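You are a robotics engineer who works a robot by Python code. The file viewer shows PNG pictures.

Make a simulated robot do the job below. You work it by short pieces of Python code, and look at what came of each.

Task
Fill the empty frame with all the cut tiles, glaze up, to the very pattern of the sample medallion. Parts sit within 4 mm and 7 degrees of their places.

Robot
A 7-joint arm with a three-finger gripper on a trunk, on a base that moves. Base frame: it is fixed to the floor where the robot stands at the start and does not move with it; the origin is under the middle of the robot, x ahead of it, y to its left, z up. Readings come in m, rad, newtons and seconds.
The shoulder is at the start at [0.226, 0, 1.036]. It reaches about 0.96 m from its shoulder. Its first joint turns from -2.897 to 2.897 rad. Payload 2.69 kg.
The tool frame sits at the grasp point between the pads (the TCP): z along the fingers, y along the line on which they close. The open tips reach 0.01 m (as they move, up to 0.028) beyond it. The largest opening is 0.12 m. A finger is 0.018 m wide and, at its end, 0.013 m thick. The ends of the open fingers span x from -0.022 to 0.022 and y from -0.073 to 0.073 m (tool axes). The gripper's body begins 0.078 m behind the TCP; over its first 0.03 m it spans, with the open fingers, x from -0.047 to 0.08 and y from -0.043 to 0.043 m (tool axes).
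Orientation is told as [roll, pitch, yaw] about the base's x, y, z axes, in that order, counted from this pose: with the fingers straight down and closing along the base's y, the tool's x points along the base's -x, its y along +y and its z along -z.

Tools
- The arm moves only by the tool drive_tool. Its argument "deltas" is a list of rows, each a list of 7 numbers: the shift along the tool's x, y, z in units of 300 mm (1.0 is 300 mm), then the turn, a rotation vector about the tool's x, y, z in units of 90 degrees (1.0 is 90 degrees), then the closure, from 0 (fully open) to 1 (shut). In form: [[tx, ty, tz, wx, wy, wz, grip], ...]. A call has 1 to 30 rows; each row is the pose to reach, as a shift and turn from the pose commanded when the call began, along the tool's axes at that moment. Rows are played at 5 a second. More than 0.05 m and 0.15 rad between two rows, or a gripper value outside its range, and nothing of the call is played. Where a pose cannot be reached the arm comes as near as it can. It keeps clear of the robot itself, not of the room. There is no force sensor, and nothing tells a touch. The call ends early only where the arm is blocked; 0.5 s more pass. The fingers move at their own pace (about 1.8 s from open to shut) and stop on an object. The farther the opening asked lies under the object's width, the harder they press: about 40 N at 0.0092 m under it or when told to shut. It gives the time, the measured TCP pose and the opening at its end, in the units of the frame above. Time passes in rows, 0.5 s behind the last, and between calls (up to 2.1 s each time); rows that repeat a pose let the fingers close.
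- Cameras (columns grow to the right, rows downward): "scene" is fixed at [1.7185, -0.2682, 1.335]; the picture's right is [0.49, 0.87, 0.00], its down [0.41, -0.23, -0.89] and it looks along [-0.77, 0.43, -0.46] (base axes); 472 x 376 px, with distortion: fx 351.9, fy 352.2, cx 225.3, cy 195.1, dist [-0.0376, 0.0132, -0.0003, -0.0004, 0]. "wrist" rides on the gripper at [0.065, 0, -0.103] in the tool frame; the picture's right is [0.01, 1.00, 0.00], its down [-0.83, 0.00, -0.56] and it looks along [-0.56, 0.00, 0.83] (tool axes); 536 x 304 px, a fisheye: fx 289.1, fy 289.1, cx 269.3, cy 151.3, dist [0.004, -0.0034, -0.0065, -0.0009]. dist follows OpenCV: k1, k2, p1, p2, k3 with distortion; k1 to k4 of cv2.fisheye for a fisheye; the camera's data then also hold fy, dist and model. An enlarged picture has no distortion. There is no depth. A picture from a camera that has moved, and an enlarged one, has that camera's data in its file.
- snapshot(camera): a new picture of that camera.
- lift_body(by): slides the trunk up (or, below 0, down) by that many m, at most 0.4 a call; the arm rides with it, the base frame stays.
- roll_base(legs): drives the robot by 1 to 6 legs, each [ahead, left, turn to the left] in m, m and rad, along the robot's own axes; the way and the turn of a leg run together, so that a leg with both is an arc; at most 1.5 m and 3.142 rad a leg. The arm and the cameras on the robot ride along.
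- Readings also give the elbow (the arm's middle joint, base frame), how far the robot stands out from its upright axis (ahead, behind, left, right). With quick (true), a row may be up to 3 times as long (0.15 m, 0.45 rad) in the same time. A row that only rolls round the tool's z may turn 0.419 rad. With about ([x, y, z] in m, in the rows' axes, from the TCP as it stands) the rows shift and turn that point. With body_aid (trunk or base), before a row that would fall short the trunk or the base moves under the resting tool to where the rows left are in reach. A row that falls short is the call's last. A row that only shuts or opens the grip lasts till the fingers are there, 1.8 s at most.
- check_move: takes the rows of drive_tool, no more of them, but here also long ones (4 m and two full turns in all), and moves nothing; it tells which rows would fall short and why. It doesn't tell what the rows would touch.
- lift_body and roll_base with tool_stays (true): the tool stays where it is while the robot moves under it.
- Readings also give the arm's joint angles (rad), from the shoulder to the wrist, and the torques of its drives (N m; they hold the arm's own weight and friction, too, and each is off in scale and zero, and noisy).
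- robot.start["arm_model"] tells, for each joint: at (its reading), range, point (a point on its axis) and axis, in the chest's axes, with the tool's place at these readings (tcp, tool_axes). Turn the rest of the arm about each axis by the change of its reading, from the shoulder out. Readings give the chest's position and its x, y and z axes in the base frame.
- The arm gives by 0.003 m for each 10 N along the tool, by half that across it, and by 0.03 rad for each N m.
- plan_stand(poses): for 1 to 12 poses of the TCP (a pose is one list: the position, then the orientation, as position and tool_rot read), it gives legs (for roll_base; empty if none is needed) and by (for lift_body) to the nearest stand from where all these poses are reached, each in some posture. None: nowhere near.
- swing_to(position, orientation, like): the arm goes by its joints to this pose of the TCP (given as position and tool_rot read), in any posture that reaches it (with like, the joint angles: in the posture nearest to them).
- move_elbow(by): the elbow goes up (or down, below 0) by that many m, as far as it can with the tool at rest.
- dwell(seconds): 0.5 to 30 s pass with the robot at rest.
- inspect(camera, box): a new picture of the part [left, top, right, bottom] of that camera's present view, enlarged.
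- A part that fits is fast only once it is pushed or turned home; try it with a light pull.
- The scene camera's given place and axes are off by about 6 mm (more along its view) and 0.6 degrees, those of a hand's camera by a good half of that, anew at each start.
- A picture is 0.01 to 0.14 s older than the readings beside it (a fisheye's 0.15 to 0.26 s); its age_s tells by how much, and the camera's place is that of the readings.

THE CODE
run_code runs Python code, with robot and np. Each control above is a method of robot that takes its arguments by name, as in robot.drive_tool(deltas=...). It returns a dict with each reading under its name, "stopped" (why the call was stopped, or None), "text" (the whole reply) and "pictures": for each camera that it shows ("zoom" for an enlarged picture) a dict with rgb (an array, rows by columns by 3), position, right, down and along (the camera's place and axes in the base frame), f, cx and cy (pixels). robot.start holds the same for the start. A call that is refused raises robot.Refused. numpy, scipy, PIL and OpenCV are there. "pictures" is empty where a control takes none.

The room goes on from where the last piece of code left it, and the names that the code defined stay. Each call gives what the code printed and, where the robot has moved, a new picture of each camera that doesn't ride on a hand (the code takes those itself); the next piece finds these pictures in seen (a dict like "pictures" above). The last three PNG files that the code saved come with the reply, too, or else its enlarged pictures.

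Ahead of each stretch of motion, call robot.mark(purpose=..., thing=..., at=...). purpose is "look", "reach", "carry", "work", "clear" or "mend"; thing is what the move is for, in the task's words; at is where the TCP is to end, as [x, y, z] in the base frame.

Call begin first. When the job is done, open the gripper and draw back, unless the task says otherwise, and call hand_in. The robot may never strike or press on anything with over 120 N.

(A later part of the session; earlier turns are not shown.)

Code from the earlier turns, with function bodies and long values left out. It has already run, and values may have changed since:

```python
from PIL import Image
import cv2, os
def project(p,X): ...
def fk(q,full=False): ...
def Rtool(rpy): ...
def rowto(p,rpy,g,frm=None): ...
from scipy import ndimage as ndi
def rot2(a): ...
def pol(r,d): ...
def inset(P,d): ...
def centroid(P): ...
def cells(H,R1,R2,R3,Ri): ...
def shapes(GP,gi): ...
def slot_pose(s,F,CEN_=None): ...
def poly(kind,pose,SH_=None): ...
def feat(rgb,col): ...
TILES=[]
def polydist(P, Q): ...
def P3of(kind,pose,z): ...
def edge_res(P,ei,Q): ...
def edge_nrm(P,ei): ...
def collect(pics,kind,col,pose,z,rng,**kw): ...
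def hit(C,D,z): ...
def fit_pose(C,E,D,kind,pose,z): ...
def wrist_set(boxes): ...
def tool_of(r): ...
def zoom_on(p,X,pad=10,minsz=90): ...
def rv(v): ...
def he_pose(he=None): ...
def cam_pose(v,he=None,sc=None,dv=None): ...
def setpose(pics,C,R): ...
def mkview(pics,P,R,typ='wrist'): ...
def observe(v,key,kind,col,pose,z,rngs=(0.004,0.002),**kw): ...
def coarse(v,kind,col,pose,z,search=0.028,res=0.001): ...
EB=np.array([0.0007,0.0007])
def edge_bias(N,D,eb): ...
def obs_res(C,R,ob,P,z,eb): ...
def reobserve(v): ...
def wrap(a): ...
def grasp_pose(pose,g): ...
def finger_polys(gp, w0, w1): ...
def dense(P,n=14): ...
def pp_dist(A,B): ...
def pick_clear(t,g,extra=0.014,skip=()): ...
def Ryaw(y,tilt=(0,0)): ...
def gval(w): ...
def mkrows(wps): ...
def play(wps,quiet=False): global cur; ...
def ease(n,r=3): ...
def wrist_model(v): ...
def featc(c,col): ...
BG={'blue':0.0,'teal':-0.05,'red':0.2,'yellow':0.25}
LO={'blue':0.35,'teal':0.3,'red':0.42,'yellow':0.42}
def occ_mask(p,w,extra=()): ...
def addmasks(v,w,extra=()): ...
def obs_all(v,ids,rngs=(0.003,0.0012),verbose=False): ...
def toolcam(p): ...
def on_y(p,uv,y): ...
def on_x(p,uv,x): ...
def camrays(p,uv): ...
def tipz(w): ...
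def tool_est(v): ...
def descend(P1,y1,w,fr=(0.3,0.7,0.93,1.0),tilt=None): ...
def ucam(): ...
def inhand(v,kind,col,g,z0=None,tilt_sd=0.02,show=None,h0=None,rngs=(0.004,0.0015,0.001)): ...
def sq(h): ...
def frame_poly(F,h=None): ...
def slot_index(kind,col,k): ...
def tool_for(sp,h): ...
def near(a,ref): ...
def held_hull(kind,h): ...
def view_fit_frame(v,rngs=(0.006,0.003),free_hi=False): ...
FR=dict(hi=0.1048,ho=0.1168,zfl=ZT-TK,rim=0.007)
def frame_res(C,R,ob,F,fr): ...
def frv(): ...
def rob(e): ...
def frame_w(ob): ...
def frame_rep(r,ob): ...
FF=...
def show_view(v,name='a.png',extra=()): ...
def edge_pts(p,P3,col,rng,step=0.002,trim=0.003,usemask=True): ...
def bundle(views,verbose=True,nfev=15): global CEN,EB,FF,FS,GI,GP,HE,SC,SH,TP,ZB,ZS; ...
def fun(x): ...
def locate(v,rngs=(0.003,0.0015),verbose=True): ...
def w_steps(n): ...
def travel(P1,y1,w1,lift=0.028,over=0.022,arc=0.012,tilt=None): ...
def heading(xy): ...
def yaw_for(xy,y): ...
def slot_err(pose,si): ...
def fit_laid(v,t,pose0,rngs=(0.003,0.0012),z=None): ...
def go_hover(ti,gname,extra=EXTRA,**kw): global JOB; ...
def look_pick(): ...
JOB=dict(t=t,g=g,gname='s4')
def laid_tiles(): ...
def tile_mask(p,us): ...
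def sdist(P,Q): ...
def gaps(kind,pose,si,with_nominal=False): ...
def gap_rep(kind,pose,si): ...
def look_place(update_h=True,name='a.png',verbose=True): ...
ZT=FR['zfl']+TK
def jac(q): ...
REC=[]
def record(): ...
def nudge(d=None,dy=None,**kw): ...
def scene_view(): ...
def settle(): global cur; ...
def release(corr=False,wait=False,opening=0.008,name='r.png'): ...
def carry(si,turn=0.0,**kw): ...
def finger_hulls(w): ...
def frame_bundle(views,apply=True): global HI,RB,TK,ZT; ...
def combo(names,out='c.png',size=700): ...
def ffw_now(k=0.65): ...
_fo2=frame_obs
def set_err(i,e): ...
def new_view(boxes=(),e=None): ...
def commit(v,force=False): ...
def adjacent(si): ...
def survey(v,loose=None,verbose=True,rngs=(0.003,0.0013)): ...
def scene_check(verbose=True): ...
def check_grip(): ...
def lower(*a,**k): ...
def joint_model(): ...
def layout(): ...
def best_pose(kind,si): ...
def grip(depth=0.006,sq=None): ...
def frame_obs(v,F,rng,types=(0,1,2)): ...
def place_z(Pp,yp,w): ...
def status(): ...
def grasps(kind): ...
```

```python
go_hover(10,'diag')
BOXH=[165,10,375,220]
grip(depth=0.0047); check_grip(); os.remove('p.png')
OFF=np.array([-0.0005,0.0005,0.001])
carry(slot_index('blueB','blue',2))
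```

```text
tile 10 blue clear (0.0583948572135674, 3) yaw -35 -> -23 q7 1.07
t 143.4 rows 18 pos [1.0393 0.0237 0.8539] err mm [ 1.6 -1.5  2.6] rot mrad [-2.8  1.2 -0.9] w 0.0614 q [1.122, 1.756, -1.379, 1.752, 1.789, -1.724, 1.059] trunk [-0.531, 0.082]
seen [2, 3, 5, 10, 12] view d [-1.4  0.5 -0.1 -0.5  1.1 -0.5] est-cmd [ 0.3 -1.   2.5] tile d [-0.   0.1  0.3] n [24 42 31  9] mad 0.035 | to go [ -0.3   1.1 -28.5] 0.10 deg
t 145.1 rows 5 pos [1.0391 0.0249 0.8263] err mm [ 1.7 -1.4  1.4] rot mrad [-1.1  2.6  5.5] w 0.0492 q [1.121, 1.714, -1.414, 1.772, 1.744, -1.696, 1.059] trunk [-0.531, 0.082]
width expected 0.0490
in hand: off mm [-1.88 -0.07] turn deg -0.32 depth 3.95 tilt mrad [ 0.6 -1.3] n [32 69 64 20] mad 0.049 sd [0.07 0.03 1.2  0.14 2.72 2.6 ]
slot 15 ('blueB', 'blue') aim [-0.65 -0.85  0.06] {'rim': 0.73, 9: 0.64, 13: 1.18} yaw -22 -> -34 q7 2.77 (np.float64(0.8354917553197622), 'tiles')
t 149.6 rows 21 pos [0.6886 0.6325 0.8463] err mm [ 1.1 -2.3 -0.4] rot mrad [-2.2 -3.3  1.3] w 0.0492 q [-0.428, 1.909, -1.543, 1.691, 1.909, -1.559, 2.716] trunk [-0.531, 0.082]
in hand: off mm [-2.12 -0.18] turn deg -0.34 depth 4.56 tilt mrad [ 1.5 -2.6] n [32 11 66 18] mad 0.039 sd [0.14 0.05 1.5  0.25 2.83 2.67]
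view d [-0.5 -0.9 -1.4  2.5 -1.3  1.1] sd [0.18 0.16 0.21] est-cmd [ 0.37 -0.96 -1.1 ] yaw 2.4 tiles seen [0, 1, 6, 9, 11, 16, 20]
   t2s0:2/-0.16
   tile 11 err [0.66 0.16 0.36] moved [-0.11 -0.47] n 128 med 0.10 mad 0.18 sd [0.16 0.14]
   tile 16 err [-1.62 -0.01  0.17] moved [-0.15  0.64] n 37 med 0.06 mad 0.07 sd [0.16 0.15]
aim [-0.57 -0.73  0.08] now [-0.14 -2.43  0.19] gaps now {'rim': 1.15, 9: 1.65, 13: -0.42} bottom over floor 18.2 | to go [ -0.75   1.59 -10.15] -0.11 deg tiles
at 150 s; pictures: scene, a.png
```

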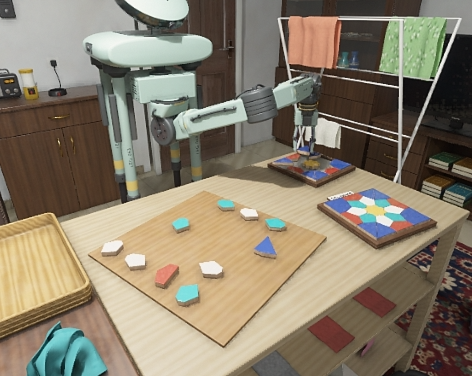

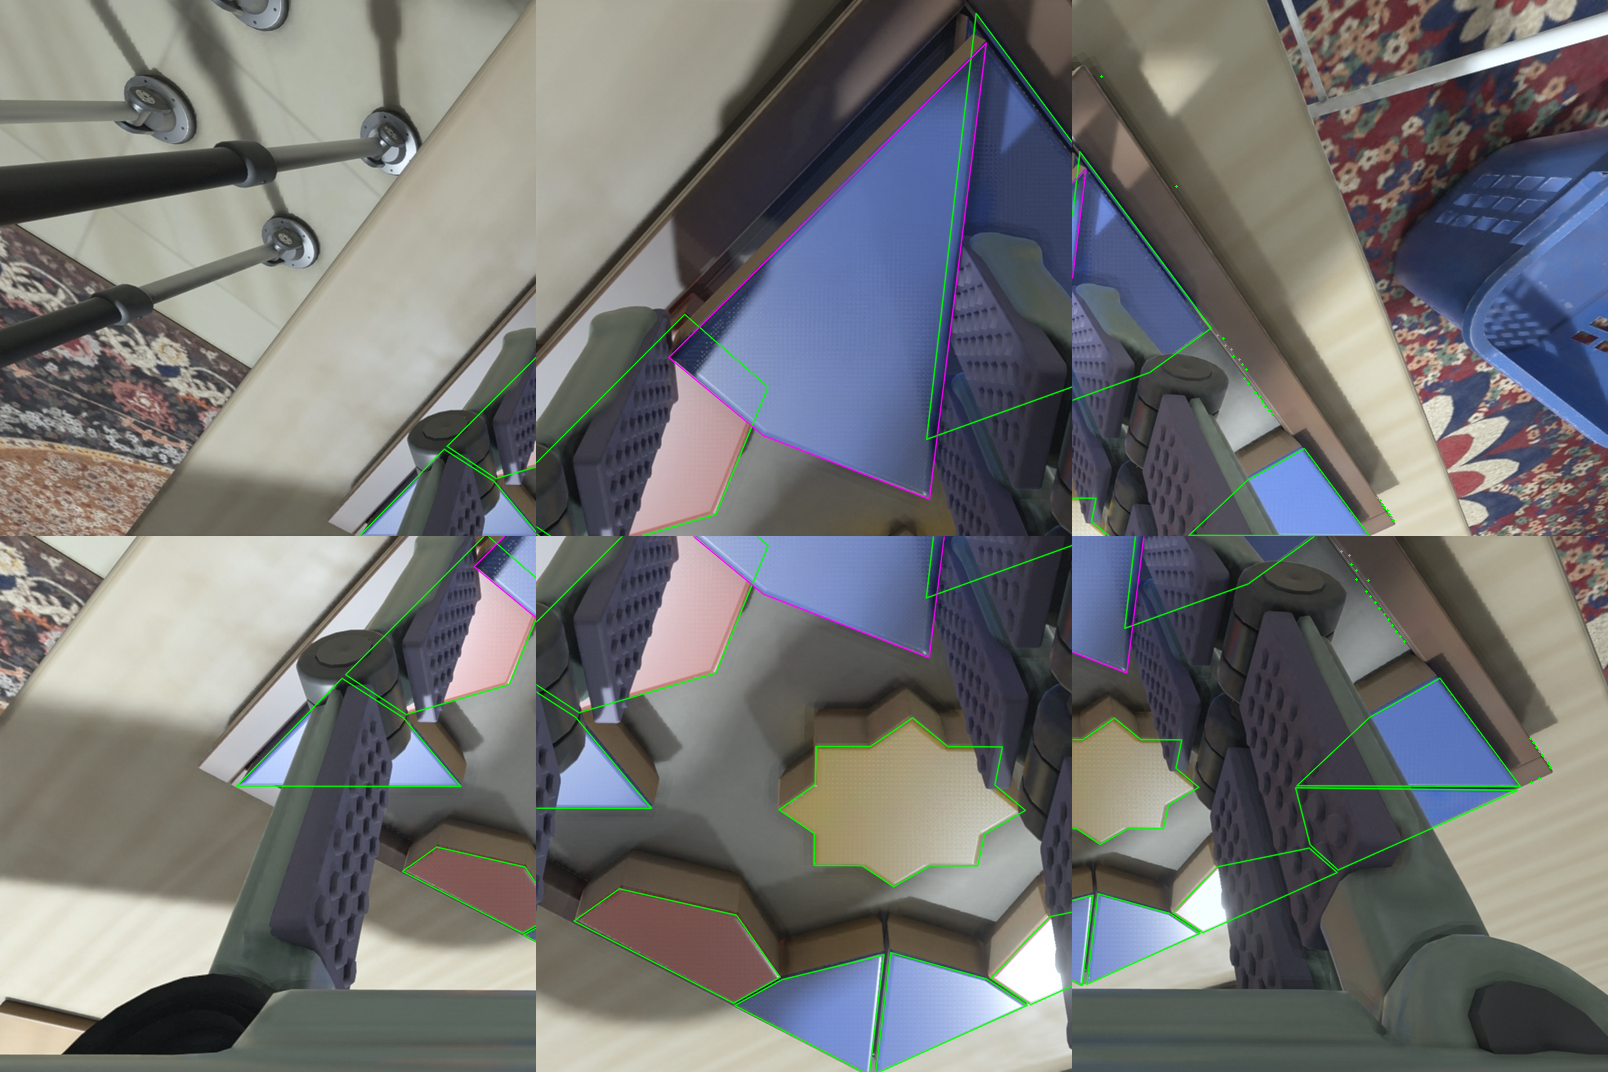

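```python
def edge_pts(p,P3,col,rng,step=0.002,trim=0.003,usemask=True):
    if '_g' not in p: p['_g']=cv2.GaussianBlur(p['rgb'].astype(np.float32),(0,0),0.6)
    f=p['_g']; h,w=f.shape[:2]; out=[]; c=P3.mean(0)
    if ((P3-p['position'])@p['along']).min()<0.02: return np.zeros((0,3))
    uvp=project(p,P3)
    if uvp[:,0].max()<0 or uvp[:,0].min()>w or uvp[:,1].max()<0 or uvp[:,1].min()>h: return np.zeros((0,3))
    nz=sum(np.cross(P3[i]-c,P3[(i+1)%len(P3)]-c) for i in range(len(P3))); nz/=np.linalg.norm(nz)
    ds=0.00004; s0=np.arange(-rng-0.0022,rng+0.0007,ds); k=int(0.001/ds); k0=int(0.0022/ds); ke=int(0.0004/ds)
    for i in range(len(P3)):
        a,b=P3[i],P3[(i+1)%len(P3)]; L=np.linalg.norm(b-a); e=(b-a)/L; n=np.cross(e,nz)
        dv=0.5*(a+b)-p['position']; tn=-(dv@n)/abs(dv@nz); s=s0+(min(EB[0]*tn,0.0012) if tn>0 else -0.0002)
        ts=np.linspace(trim,L-trim,max(2,int((L-2*trim)/step)+1)); tt=(ts[:,None]+np.array([-1,0,1])*step/3).ravel()
        uv=project(p,a+tt[:,None,None]*e+s[None,:,None]*n)
        ok=(uv[...,0].min(1)>2)&(uv[...,0].max(1)<w-3)&(uv[...,1].min(1)>2)&(uv[...,1].max(1)<h-3)
        if not ok.any(): continue
        U,V=uv[...,0].astype(np.float32),uv[...,1].astype(np.float32)
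        if usemask and p.get('mask') is not None: ok&=cv2.remap(p['mask'],U,V,cv2.INTER_NEAREST).max(1)==0
        pr=cv2.remap(f,U,V,cv2.INTER_LINEAR).reshape(len(ts),3,len(s),3).mean(1); ok=ok.reshape(-1,3).all(1); uv=uv[1::3]
        for j in np.nonzero(ok)[0]:
            pxs=np.linalg.norm(uv[j,-1]-uv[j,0])/len(s); m=min(max(2,int(1.2/pxs)),20)
            if col=='white':
                Lg=np.log(pr[j]+10); ref=np.median(Lg[:k],0)
                if ref.mean()<3.9 or np.ptp(ref)>0.22: continue
                d=Lg-ref; br=np.minimum(d.mean(1),0); ch=np.linalg.norm(d-d.mean(1,keepdims=True),axis=1)
                v=np.clip(-br+2.5*ch,0,0.9)
                gr=np.zeros(len(s)); gr[m:-m]=v[2*m:]-v[:-2*m]; gr[:k0]=0; gr[-ke:]=0
                gr=ndi.uniform_filter1d(gr,m); i1=int(np.argmax(gr))
                if gr[i1]<0.1 or i1<=k0+1 or i1>=len(s)-ke-1: continue
            else:
                v=featc(pr[j],col); vin=np.median(v[:k])
                if vin<LO[col]*0.85:
                    vin=v[k0-k:k0+int(1.3*rng/ds)].max()
                    if vin<LO[col]*0.8: continue
                th=0.5*(vin+BG[col]); ins=v>th; idx=np.nonzero(ins[:-1]&~ins[1:])[0]; idx=idx[(idx>k0)&(idx<len(s)-ke)]
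                if len(idx)==0: continue
                i1=idx[-1]
                if ins[i1+1:i1+ke].mean()>0.3 and len(idx)==1 and col!='blue': continue
            q=np.sqrt(pr[j]+5); gr=np.zeros(len(s)); gr[m:-m]=np.linalg.norm(q[2*m:]-q[:-2*m],axis=1); gr=ndi.uniform_filter1d(gr,m)
            lo_=max(i1-max(m,3),0); hi_=min(i1+max(m,6),len(s)-1); i2=lo_+int(np.argmax(gr[lo_:hi_+1]))
            if gr[i2]<0.6: continue
            out.append((i,*uv[j,i2]))
    return np.array(out).reshape(-1,3)
def frame_obs(v,F,rng,types=(0,1,2)):
    T,E,D=_fo2(v,F,rng,types); C,R=cam_pose(v); Dw=D@R.T; tn=np.array([(Dw[k,:2]@(rot2(F[2]+E[k]*np.pi/2)@[1.,0]))/-Dw[k,2] for k in range(len(E))])
    ok=~((T==2)&(E==1)&(tn<0.9))&~((T==0)&(tn<0.25)); return T[ok],E[ok],D[ok]
set_err(16,[-1.55,-0.55,0.12])
REC.pop(); look_place(verbose=2); record()
z=wrist_set([[290,0,400,110]])[0]; setpose([z],*cam_pose(JOB['v'])); im=cv2.resize(np.uint8(255*(z['rgb']/255.)**0.7),None,fx=2,fy=2,interpolation=cv2.INTER_CUBIC)
for X in (P3of('blueA',TILES[16]['laid'],ZT),np.c_[frame_poly(FF),np.full(4,FR['zfl']+FR['rim'])],np.c_[frame_poly(FF,FR['ho']),np.full(4,FR['zfl']+FR['rim'])]):
    for i in range(len(X)):
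        pts=np.linspace(X[i],X[(i+1)%len(X)],60); pts=pts[(pts-z['position'])@z['along']>0.02]
        for u in project(z,pts):
            if np.abs(u).max()<2000: cv2.circle(im,tuple(np.int32(np.round((u+.5)*2-.5))),1,(0,255,0),-1)
Image.fromarray(im).save('b.png')
```

```text
in hand: off mm [-2.1  -0.19] turn deg -0.35 depth 4.52 tilt mrad [ 1.5 -2.6] n [32 13 66 20] mad 0.043 sd [0.14 0.05 1.49 0.24 2.83 2.65]
view d [-0.5 -0.8 -1.3  2.3 -1.1  0.7] sd [0.16 0.14 0.2 ] est-cmd [ 0.43 -0.81 -1.  ] yaw 2.0 tiles seen [0, 1, 4, 6, 9, 11, 14, 16, 20]
   t2s0:2/-0.07
   tile 0 err [-0.02  0.82  0.19] moved [-0.01 -0.17] n 76 med -0.00 mad 0.04 sd [0.15 0.13]
   tile 1 err [ 0.77 -0.08  0.1 ] moved [-0.02  0.24] n 86 med 0.06 mad 0.08 sd [0.16 0.13]
   tile 4 err [-0.04 -1.04 -0.31] moved [-0.04 -0.19] n 48 med -0.01 mad 0.08 sd [0.12 0.14]
   tile 6 err [ 1.14 -0.86 -0.35] moved [0.14 0.19] n 124 med -0.04 mad 0.17 sd [0.16 0.14]
   tile 9 err [ 0.24 -1.48  0.35] moved [0.11 0.  ] n 29 med -0.04 mad 0.08 sd [0.13 0.15]
   tile 11 err [0.74 0.11 0.39] moved [-0.   -0.41] n 146 med 0.06 mad 0.15 sd [0.15 0.14]
   tile 14 err [-0.09  0.62 -0.18] moved [-0.13 -0.02] n 7 med -0.01 mad 0.01 sd [0.16 0.2 ]
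   tile 16 err [-1.52  0.11  0.15] moved [-0.09  0.66] n 37 med 0.05 mad 0.06 sd [0.15 0.14]
   tile 20 err [ 0.08 -0.7   0.41] moved [ 0.19 -0.25] n 52 med -0.18 mad 0.20 sd [0.14 0.12]
aim [-0.51 -0.69  0.07] now [-0.12 -2.29  0.15] gaps now {'rim': 1.2, 9: 1.68, 13: -0.19} bottom over floor 18.4 | to go [ -0.69   1.5  -10.26] -0.08 deg tiles
at 150 s; pictures: a.png, b.png
```

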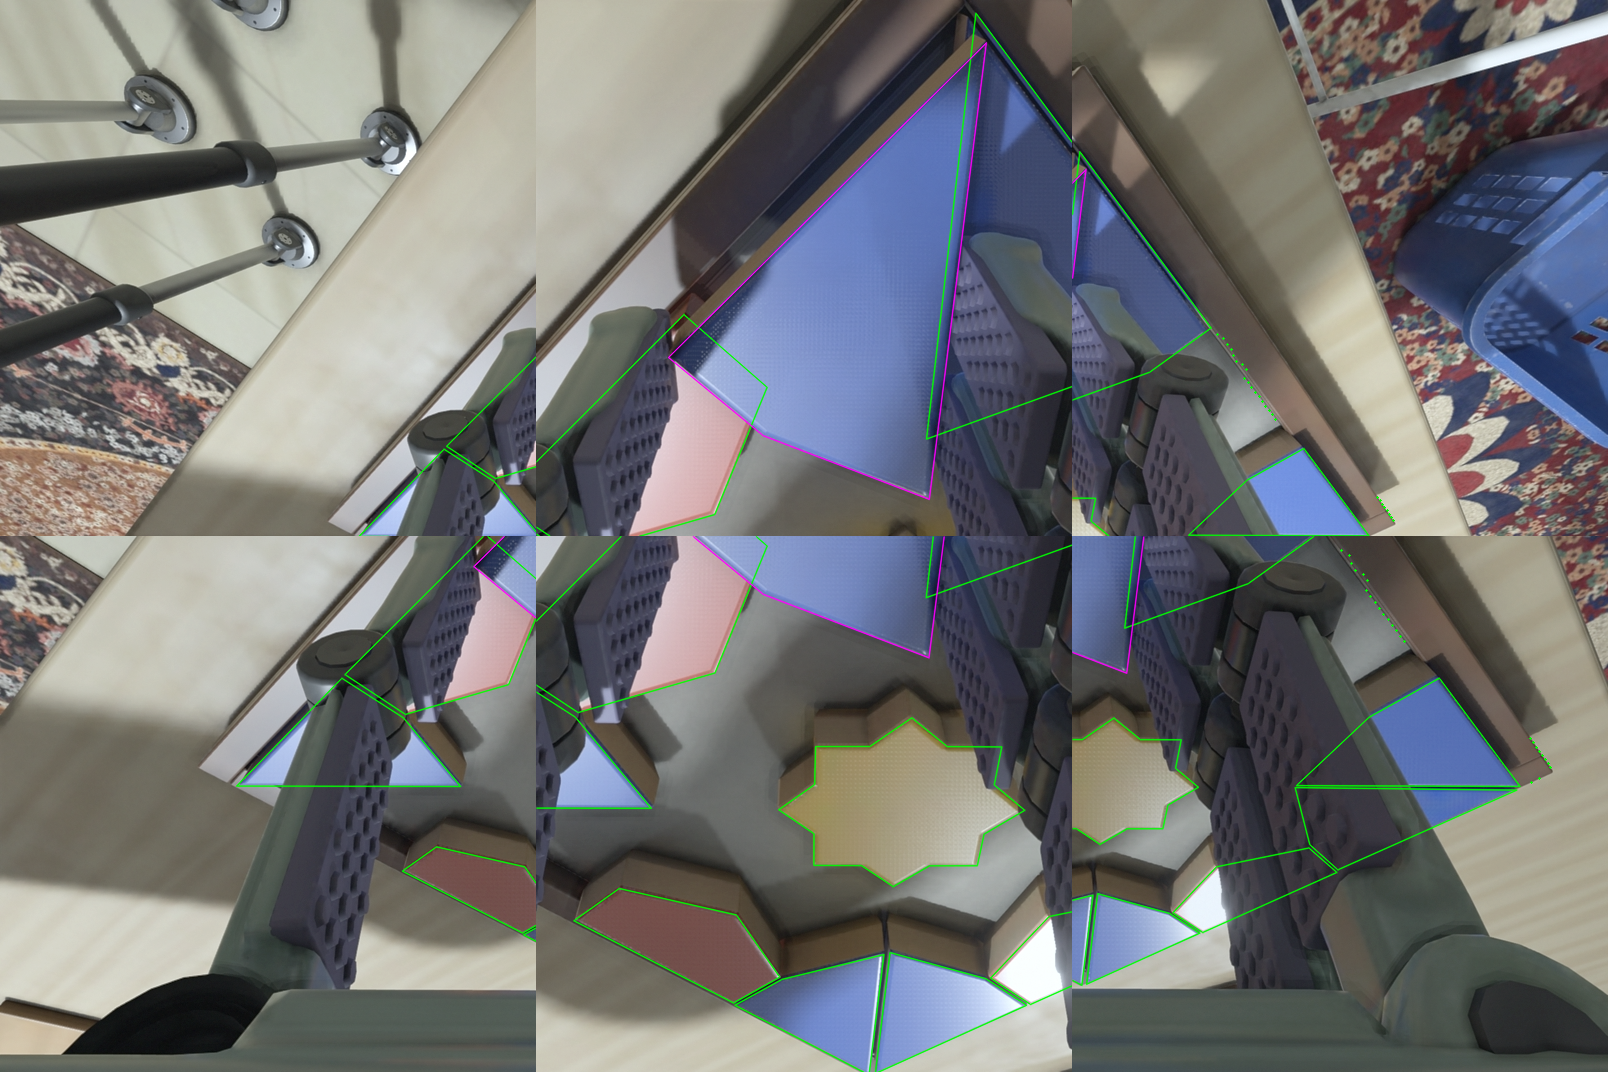

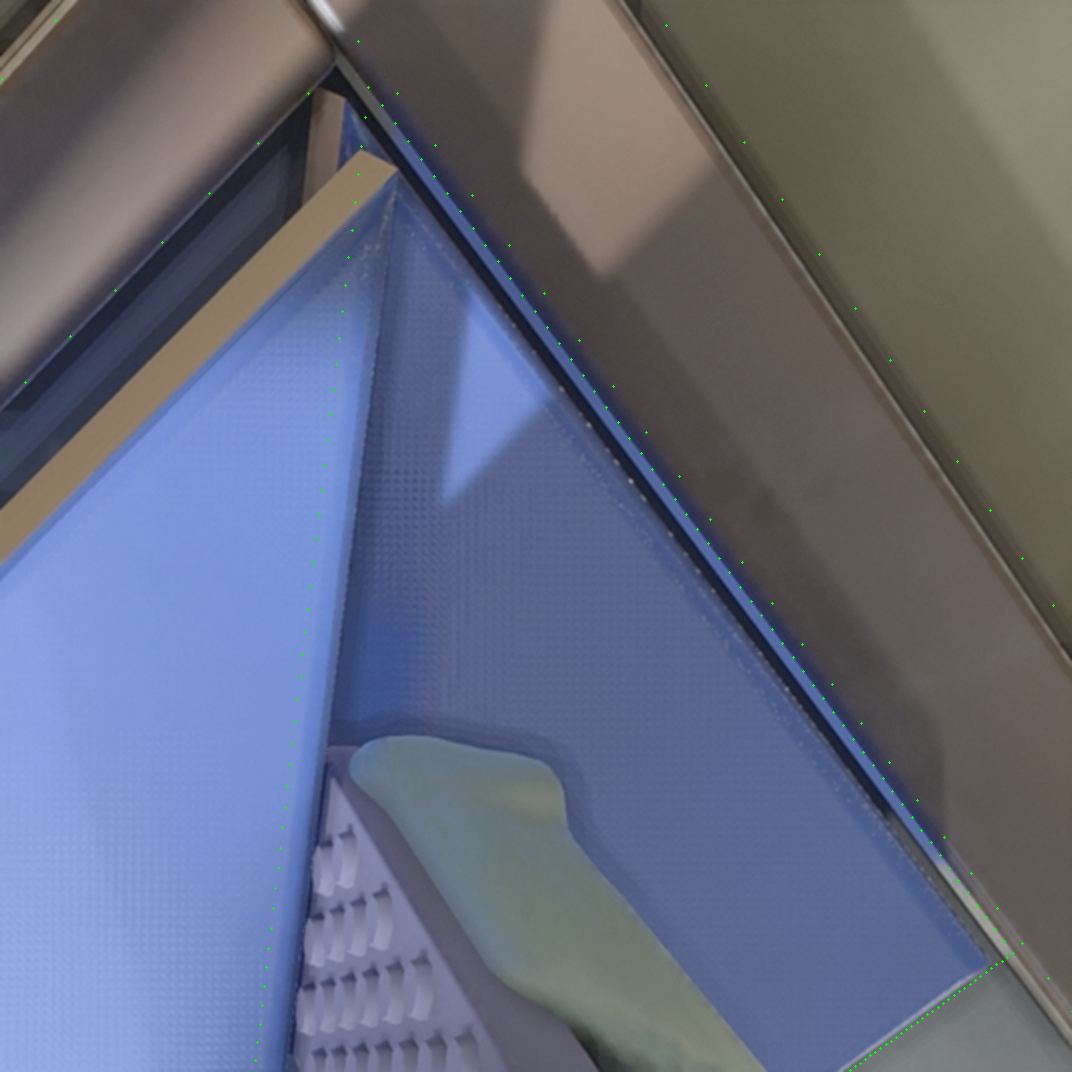

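```python
def rim_generic(v,rng):
    """sharp outline edges of the rim, whatever their polarity"""
    C,R=cam_pose(v); E=[];D=[];T=[]; ds=0.00004; s=np.arange(-rng-0.0005,rng+0.0005,ds); z=FR['zfl']+FR['rim']
    for p in v['pics']:
        f=p['_g']; h,w=f.shape[:2]
        for ty in (1,2):
          hs=FR['ho'] if ty==2 else FR['hi']; P=frame_poly(FF,hs)
          for i in range(4):
            a,b=P[i],P[(i+1)%4]; e=(b-a)/np.linalg.norm(b-a); n=np.array([e[1],-e[0]]); side=(C[:2]-a)@n; tn=-side/(C[2]-z)
            if (ty==1 and side<0.006) or (ty==2 and side>-0.004) or (ty==2 and i==1 and 0.45<tn<0.9): continue
            ts=np.arange(0.004,2*hs-0.004,0.004); sub=np.linspace(-0.0016,0.0016,5)
            X=a+(ts[:,None]+sub).reshape(-1)[:,None,None]*e+s[None,:,None]*n; X=np.concatenate([X,np.full(X.shape[:2]+(1,),z)],2)
            uv=project(p,X); ok=(uv[...,0].min(1)>2)&(uv[...,0].max(1)<w-3)&(uv[...,1].min(1)>2)&(uv[...,1].max(1)<h-3)&(((X-C)@R[:,2]).min(1)>0.02)
            if not ok.any(): continue
            U,V=uv[...,0].astype(np.float32),uv[...,1].astype(np.float32)
            for mk in ('mask','tmask'):
                if p.get(mk) is not None: ok&=cv2.remap(p[mk],U,V,cv2.INTER_NEAREST).max(1)==0
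            pr=cv2.remap(f,U,V,cv2.INTER_LINEAR).reshape(len(ts),5,len(s),3).mean(1); ok=ok.reshape(-1,5).all(1); uv=uv[2::5]
            for j in np.nonzero(ok)[0]:
                pxs=np.linalg.norm(uv[j,-1]-uv[j,0])/len(s); m=max(2,int(1.0/pxs))
                if 2*m>len(s)//2: continue
                q=np.sqrt(pr[j]+5); gr=np.zeros(len(s)); gr[m:-m]=np.linalg.norm(q[2*m:]-q[:-2*m],axis=1); gr=ndi.uniform_filter1d(gr,m)
                pk=np.nonzero((gr[1:-1]>=gr[:-2])&(gr[1:-1]>gr[2:])&(gr[1:-1]>max(0.55*gr.max(),0.35)))[0]+1; pk=pk[np.abs(s[pk])<rng+0.0002]
                if len(pk)==0: continue
                i2=pk[-1] if ty==2 else pk[0]
                E.append(i); T.append(ty); D.append(camrays(p,uv[j,i2])[0]); p['fe'].append(uv[j,i2])
    return np.array(T,int),np.array(E,int),np.array(D).reshape(-1,3)
_fo3=frame_obs
def frame_obs(v,F,rng,types=(0,1,2)):
    T,E,D=_fo3(v,F,rng,types); n=np.bincount(T*4+E,minlength=12)
    T2,E2,D2=rim_generic(v,min(rng,0.002)); ok=n[T2*4+E2]<8
    return np.r_[T,T2[ok]].astype(int),np.r_[E,E2[ok]].astype(int),np.vstack([D,D2[ok]])
_survey=survey
def survey(v,loose=None,verbose=True,rngs=(0.003,0.0013,0.0008)): return _survey(v,loose,verbose,rngs)
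set_err(16,[-1.55,-0.65,0.12]); set_err(11,[0.85,0.5,0.1]); set_err(20,[-0.05,-0.42,0.3]); set_err(4,[0.03,-0.86,-0.13]); set_err(1,[0.8,-0.4,0.0]); set_err(6,[0.95,-1.0,-0.1])
REC.pop(); look_place(verbose=2,update_h=False); record()
def closeup(box,name='b.png',extra=()):
    z=wrist_set([box])[0]; setpose([z],*cam_pose(JOB['v'])); im=cv2.resize(np.uint8(255*(z['rgb']/255.)**0.7),None,fx=2,fy=2,interpolation=cv2.INTER_CUBIC)
    for X in [P3of(u['kind'],u['laid'],ZT) for u in laid_tiles()]+[np.c_[frame_poly(FF),np.full(4,FR['zfl']+FR['rim'])],np.c_[frame_poly(FF,FR['ho']),np.full(4,FR['zfl']+FR['rim'])]]:
        for i in range(len(X)):
            a,b=X[i],X[(i+1)%len(X)]; pts=np.linspace(a,b,int(np.linalg.norm(a-b)/0.0015)+2); pts=pts[(pts-z['position'])@z['along']>0.02]
            for u in project(z,pts):
                if np.abs(u).max()<2000: cv2.circle(im,tuple(np.int32(np.round((u+.5)*2-.5))),1,(0,255,0),-1)
    Image.fromarray(im).save(name)
closeup([290,0,400,110])
```

```text
in hand: off mm [-2.13 -0.18] turn deg -0.36 depth 4.57 tilt mrad [ 1.4 -2.5] n [32 12 66 20] mad 0.037 sd [0.13 0.04 1.47 0.24 2.82 2.64]
view d [-0.8 -0.5 -0.8  2.2  0.3  0.9] sd [0.05 0.11 0.11] est-cmd [ 0.04 -0.54 -0.53] yaw 2.2 tiles seen [0, 1, 4, 6, 9, 11, 16, 20]
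   t1s2:16/-0.01 t2s0:4/-0.05 t2s1:90/-0.20 t2s3:5/-0.00
   tile 0 err [-0.03  1.18  0.21] moved [-0.08  0.21] n 76 med 0.04 mad 0.04 sd [0.14 0.09]
   tile 1 err [ 0.85 -0.13 -0.04] moved [-0.    0.27] n 59 med 0.07 mad 0.10 sd [0.15 0.11]
   tile 4 err [-0.2  -1.01 -0.29] moved [-0.2  -0.19] n 49 med -0.04 mad 0.07 sd [0.08 0.13]
   tile 6 err [ 1.18 -0.81 -0.26] moved [0.19 0.23] n 87 med -0.02 mad 0.11 sd [0.15 0.12]
   tile 9 err [ 0.07 -1.48  0.22] moved [-0.08 -0.03] n 32 med -0.02 mad 0.09 sd [0.11 0.14]
   tile 11 err [0.74 0.15 0.36] moved [-0.04 -0.36] n 144 med 0.05 mad 0.12 sd [0.15 0.13]
   tile 16 err [-1.59  0.44  0.04] moved [-0.24  1.06] n 35 med 0.11 mad 0.11 sd [0.17 0.11]
   tile 20 err [ 0.12 -0.68  0.42] moved [ 0.21 -0.22] n 50 med -0.14 mad 0.24 sd [0.13 0.1 ]
   !! tile 16 seems moved [-0.24  1.06 -0.08] not taken over
aim [-0.61 -0.88  0.06] now [-0.48 -1.95  0.16] gaps now {'rim': 0.83, 9: 1.36, 13: 0.1} bottom over floor 18.9 | to go [ -0.35   1.03 -10.72] -0.10 deg tiles
at 150 s; pictures: a.png, b.png
```

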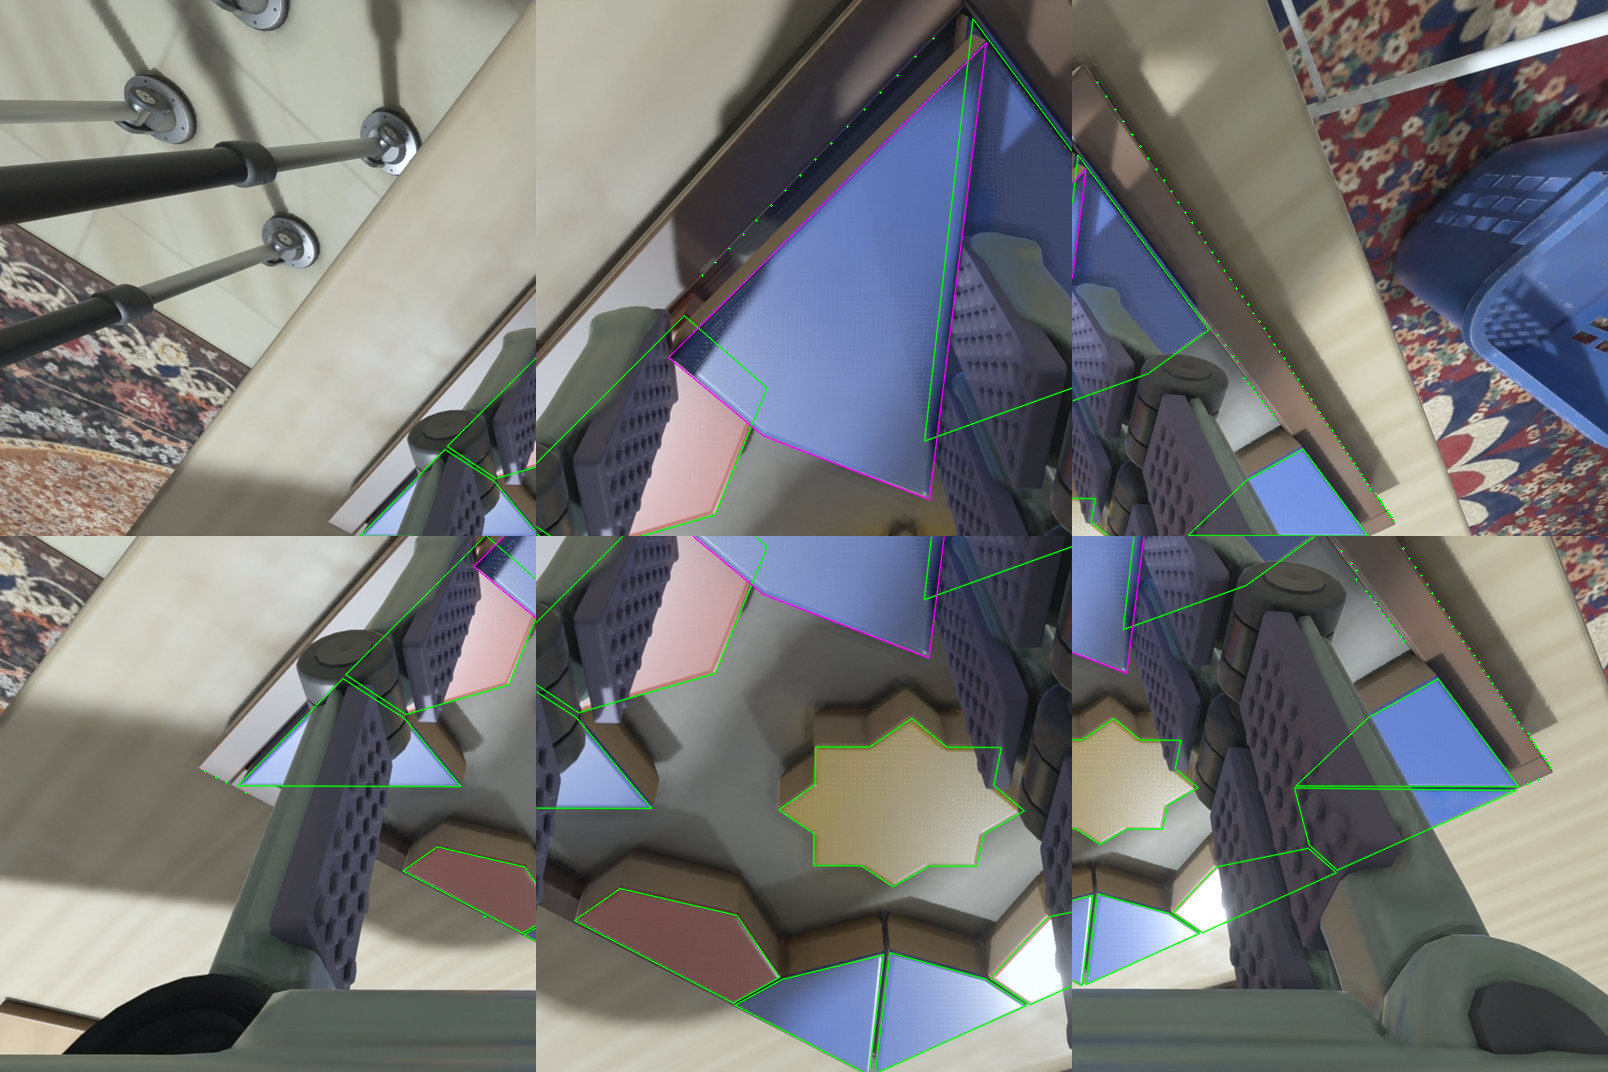

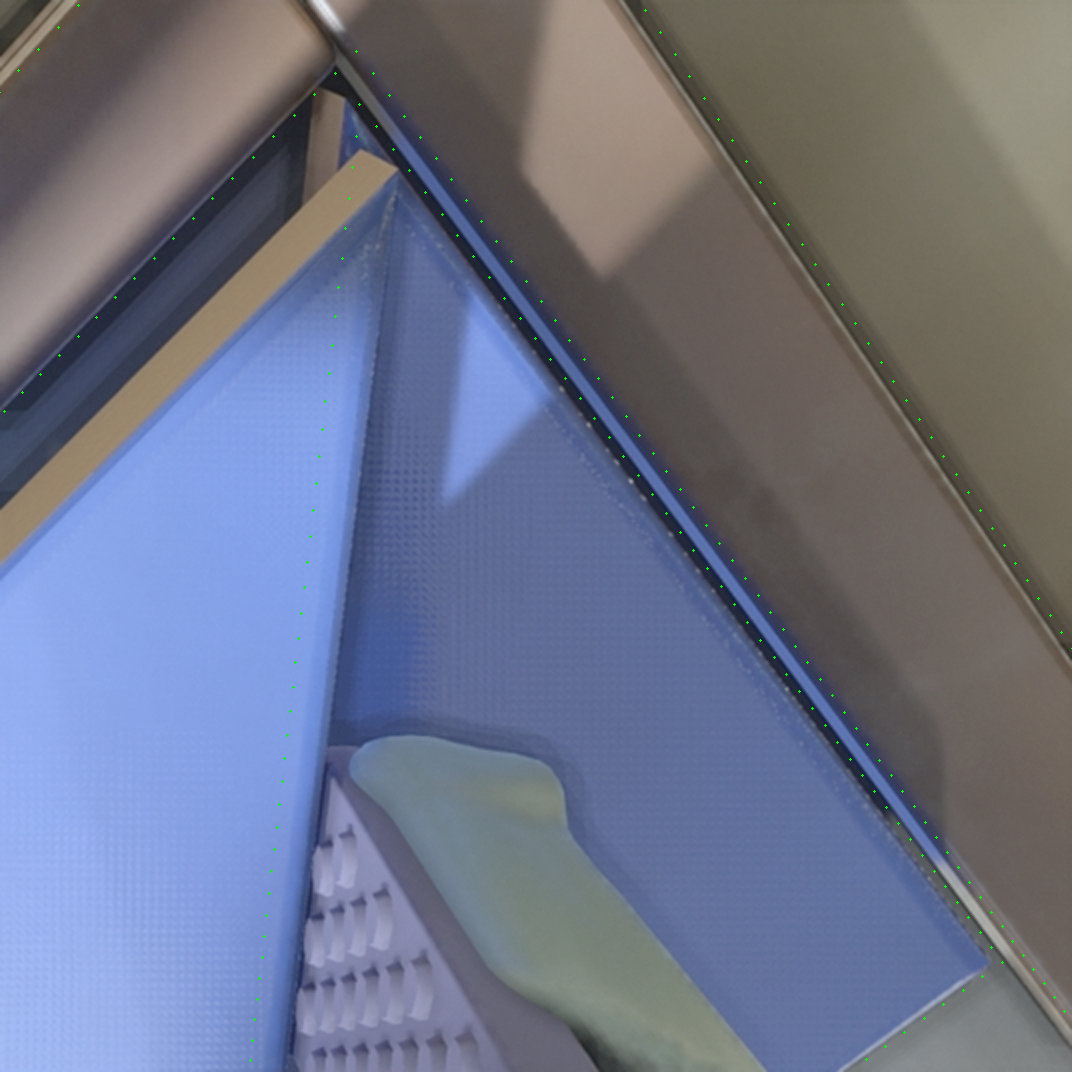

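```python
JOB['d'][:2]=[-0.0003,0.0005]
lower(dz=0.0001,ffw=np.zeros(3))
closeup([200,20,380,200])
```

```text
t 151.1 rows 4 pos [0.6878 0.6345 0.8373] err mm [ 0.6 -0.8  1.2] rot mrad [-3.9 -2.2  3. ] w 0.0492 q [-0.429, 1.895, -1.553, 1.698, 1.895, -1.548, 2.721] trunk [-0.531, 0.082]
in hand: off mm [-1.96 -0.2 ] turn deg -0.29 depth 4.30 tilt mrad [ 2.  -3.1] n [32 12 66 20] mad 0.042 sd [0.13 0.04 1.4  0.23 2.82 2.62]
view d [-0.4 -1.2 -0.2  0.9  0.3 -0.2] sd [0.14 0.11 0.11] est-cmd [ 0.04 -0.41  0.88] yaw 2.8 tiles seen [0, 1, 4, 6, 9, 11, 16, 20]
   t2s0:4/-0.06 t2s1:89/0.02 t2s3:4/-0.01
   tile 4 err [-0.27 -1.18 -1.83] moved [-0.14 -0.27] n 51 med 0.00 mad 0.07 sd [0.14 0.17]
   tile 20 err [ 0.32 -0.71  0.39] moved [ 0.38 -0.17] n 46 med -0.14 mad 0.16 sd [0.13 0.11]
aim [-0.59 -0.84  0.1 ] now [-0.64 -1.35  0.12] gaps now {'rim': 0.7, 9: 1.07, 13: 0.62} bottom over floor 9.6 | to go [-0.05  0.51 -1.51] -0.02 deg tiles
dq [ -1. -14. -10.   9. -14.  11.   7.] de [ 0.    0.13  1.41 -1.26 -0.02  0.61]
at 152 s; pictures: scene, a.png, b.png
```

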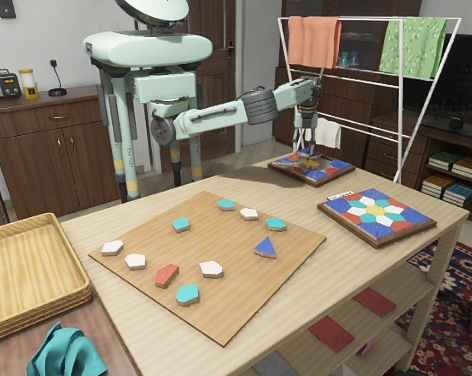

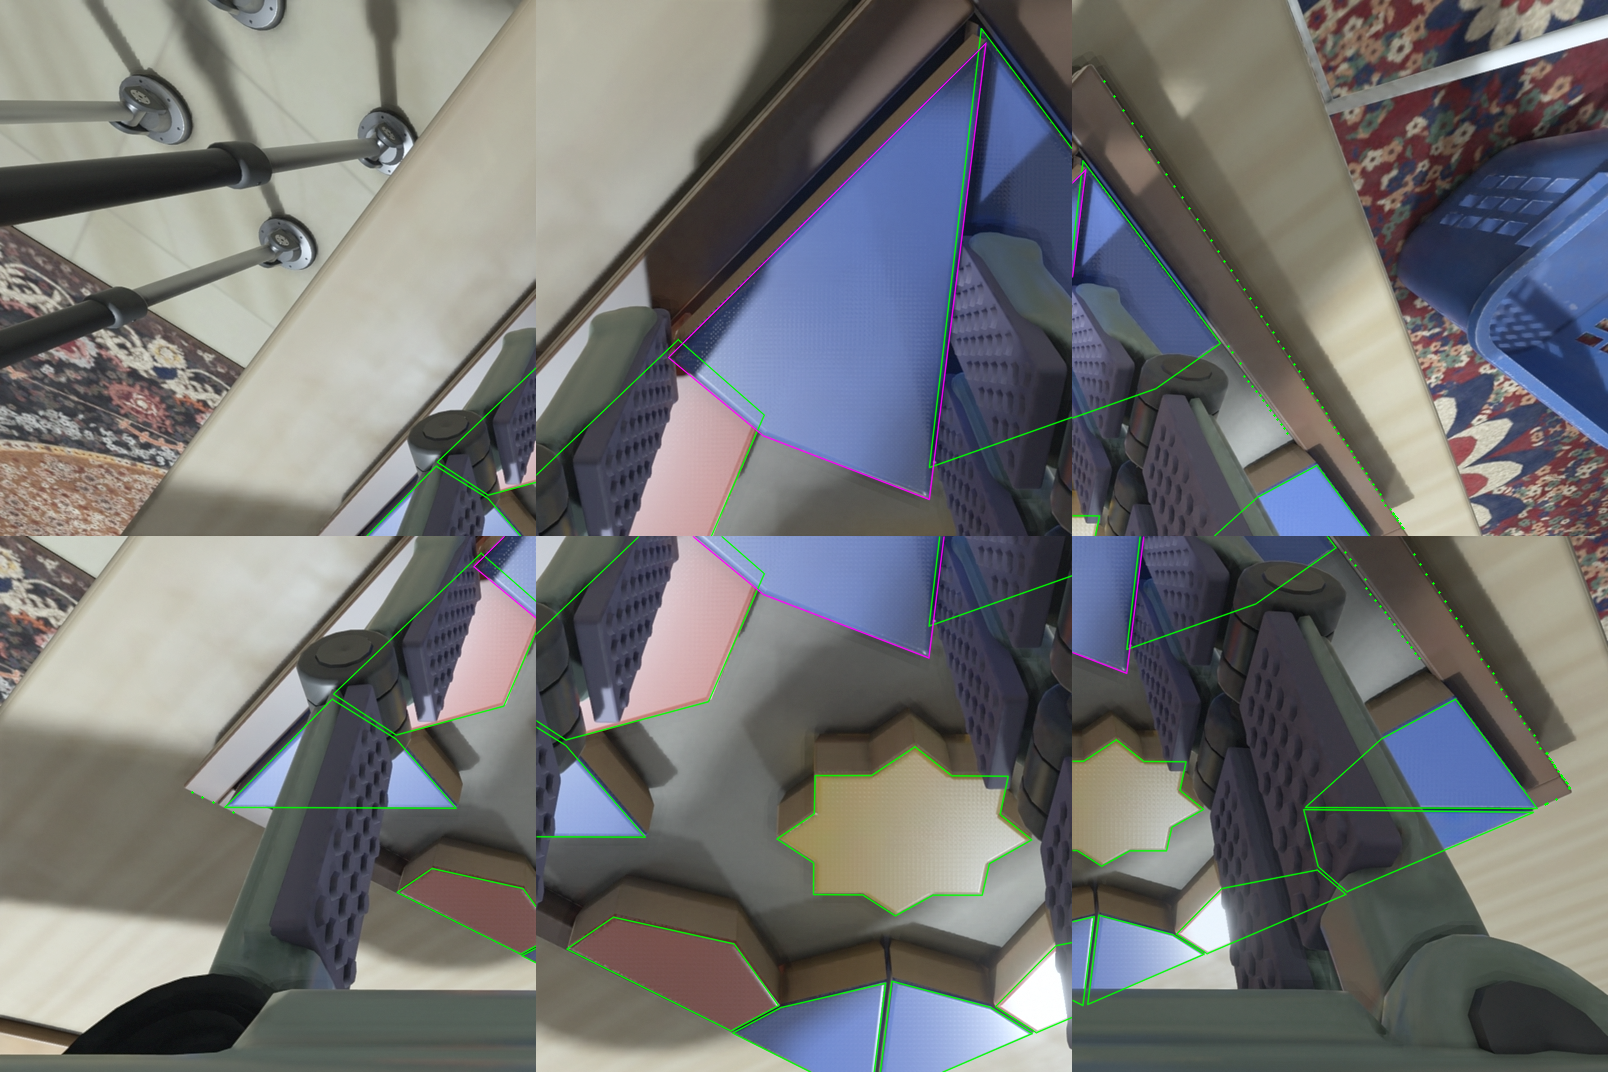

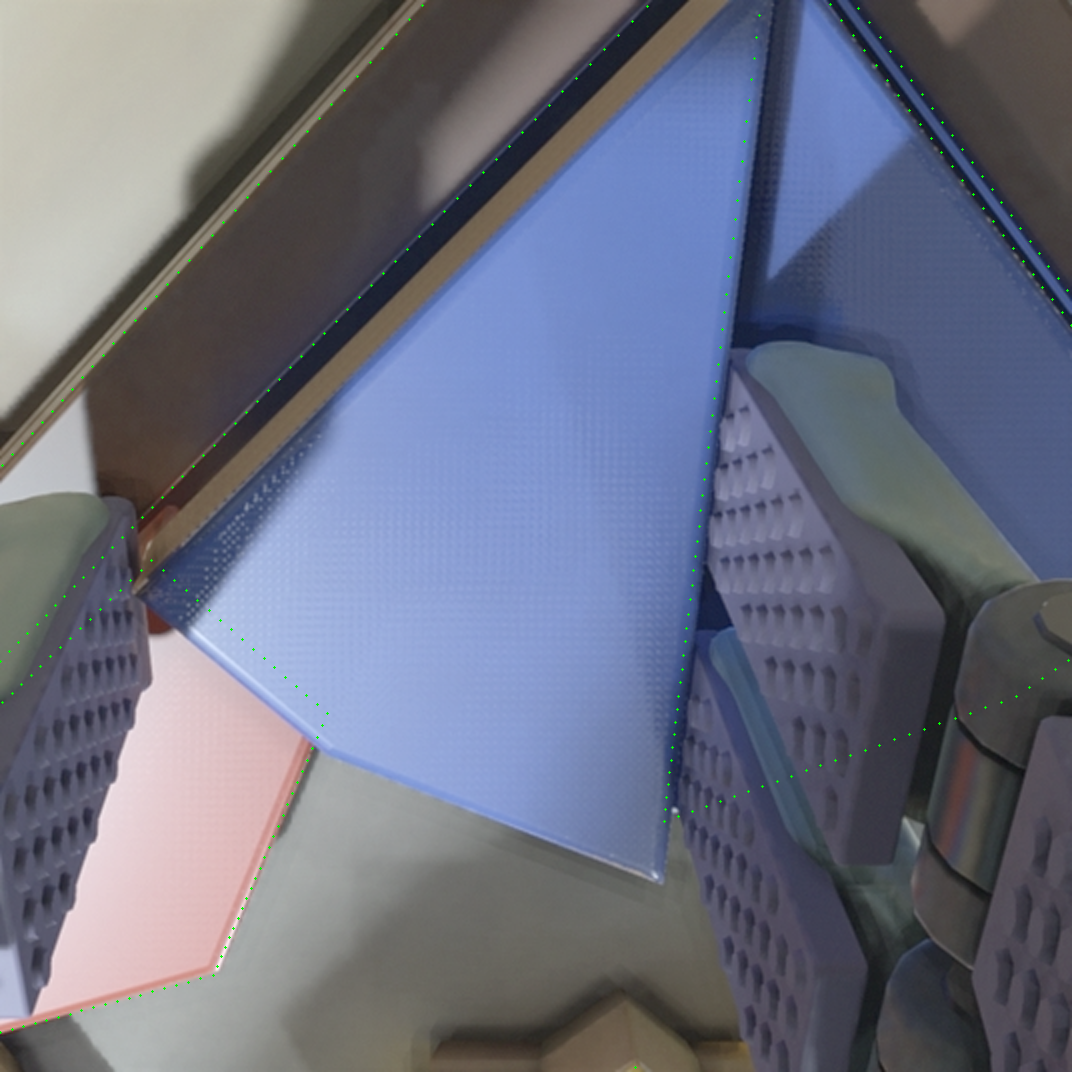

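```python
set_err(4,[0.0,-0.9,-0.15]); set_err(20,[0.0,-0.45,0.3])
JOB['d'][:2]=[0.0001,0.0003]; JOB['dy']=0
release(corr=-0.0012,wait=True); status()
```

```text
t 152.5 rows 3 pos [0.6877 0.6339 0.8364] err mm [ 0.4 -1.7  1.5] rot mrad [-3.9 -2.2  3. ] w 0.0561 q [-0.433, 1.894, -1.557, 1.693, 1.894, -1.548, 2.719] trunk [-0.531, 0.082]
view d [-0.9  0.2 -0.3  0.7  0.3 -0.2] sd [0.14 0.11 0.11] est-cmd [-0.52  0.56  0.85] yaw 2.8 tiles seen [0, 1, 4, 6, 9, 10, 11, 16, 20]
   t2s0:4/-0.04 t2s1:89/-0.02 t2s3:4/-0.00
   tile 10 err [-0.82 -0.4   0.17] moved [-0.31  0.39] n 91 med 0.00 mad 0.03 sd [0.15 0.12]
   tile 16 err [-1.25  0.92  0.32] moved [-0.04  1.54] n 48 med 0.01 mad 0.05 sd [0.19 0.1 ]
   tile 20 err [ 0.28 -0.72  0.43] moved [ 0.33 -0.21] n 57 med -0.18 mad 0.19 sd [0.13 0.11]
   !! tile 16 seems moved [-0.04  1.54  0.1 ] not taken over
LAID 10 err [-0.82 -0.4   0.17] shift at release [-0.31  0.39  0.06] gaps {'rim': 0.48, 9: 0.56, 13: 1.54}
laid {10: [-0.01, 1.1, 0.22], 18: [0.84, -0.26, 0.02], 13: [-0.07, -0.85, -0.29], 19: [1.04, -0.97, -0.19], 14: [0.1, -1.43, 0.29], 15: [-0.82, -0.4, 0.17], 5: [0.78, 0.31, 0.19], 4: [0.02, 0.62, -0.38], 9: [-1.49, -0.6, 0.23], 3: [1.21, 0.56, -0.03], 0: [0.06, -0.5, 0.33]}
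tightest [(0.15, (10, 'rim')), (0.2, (3, 'rim')), (0.24, (3, 'rim')), (0.31, (19, 'rim')), (0.43, (10, 'rim')), (0.48, (15, 'rim')), (0.5, (5, 'rim')), (0.55, (19, 'rim')), (0.56, (9, 15)), (0.65, (9, 15))]
at 153 s; pictures: scene, r.png
```

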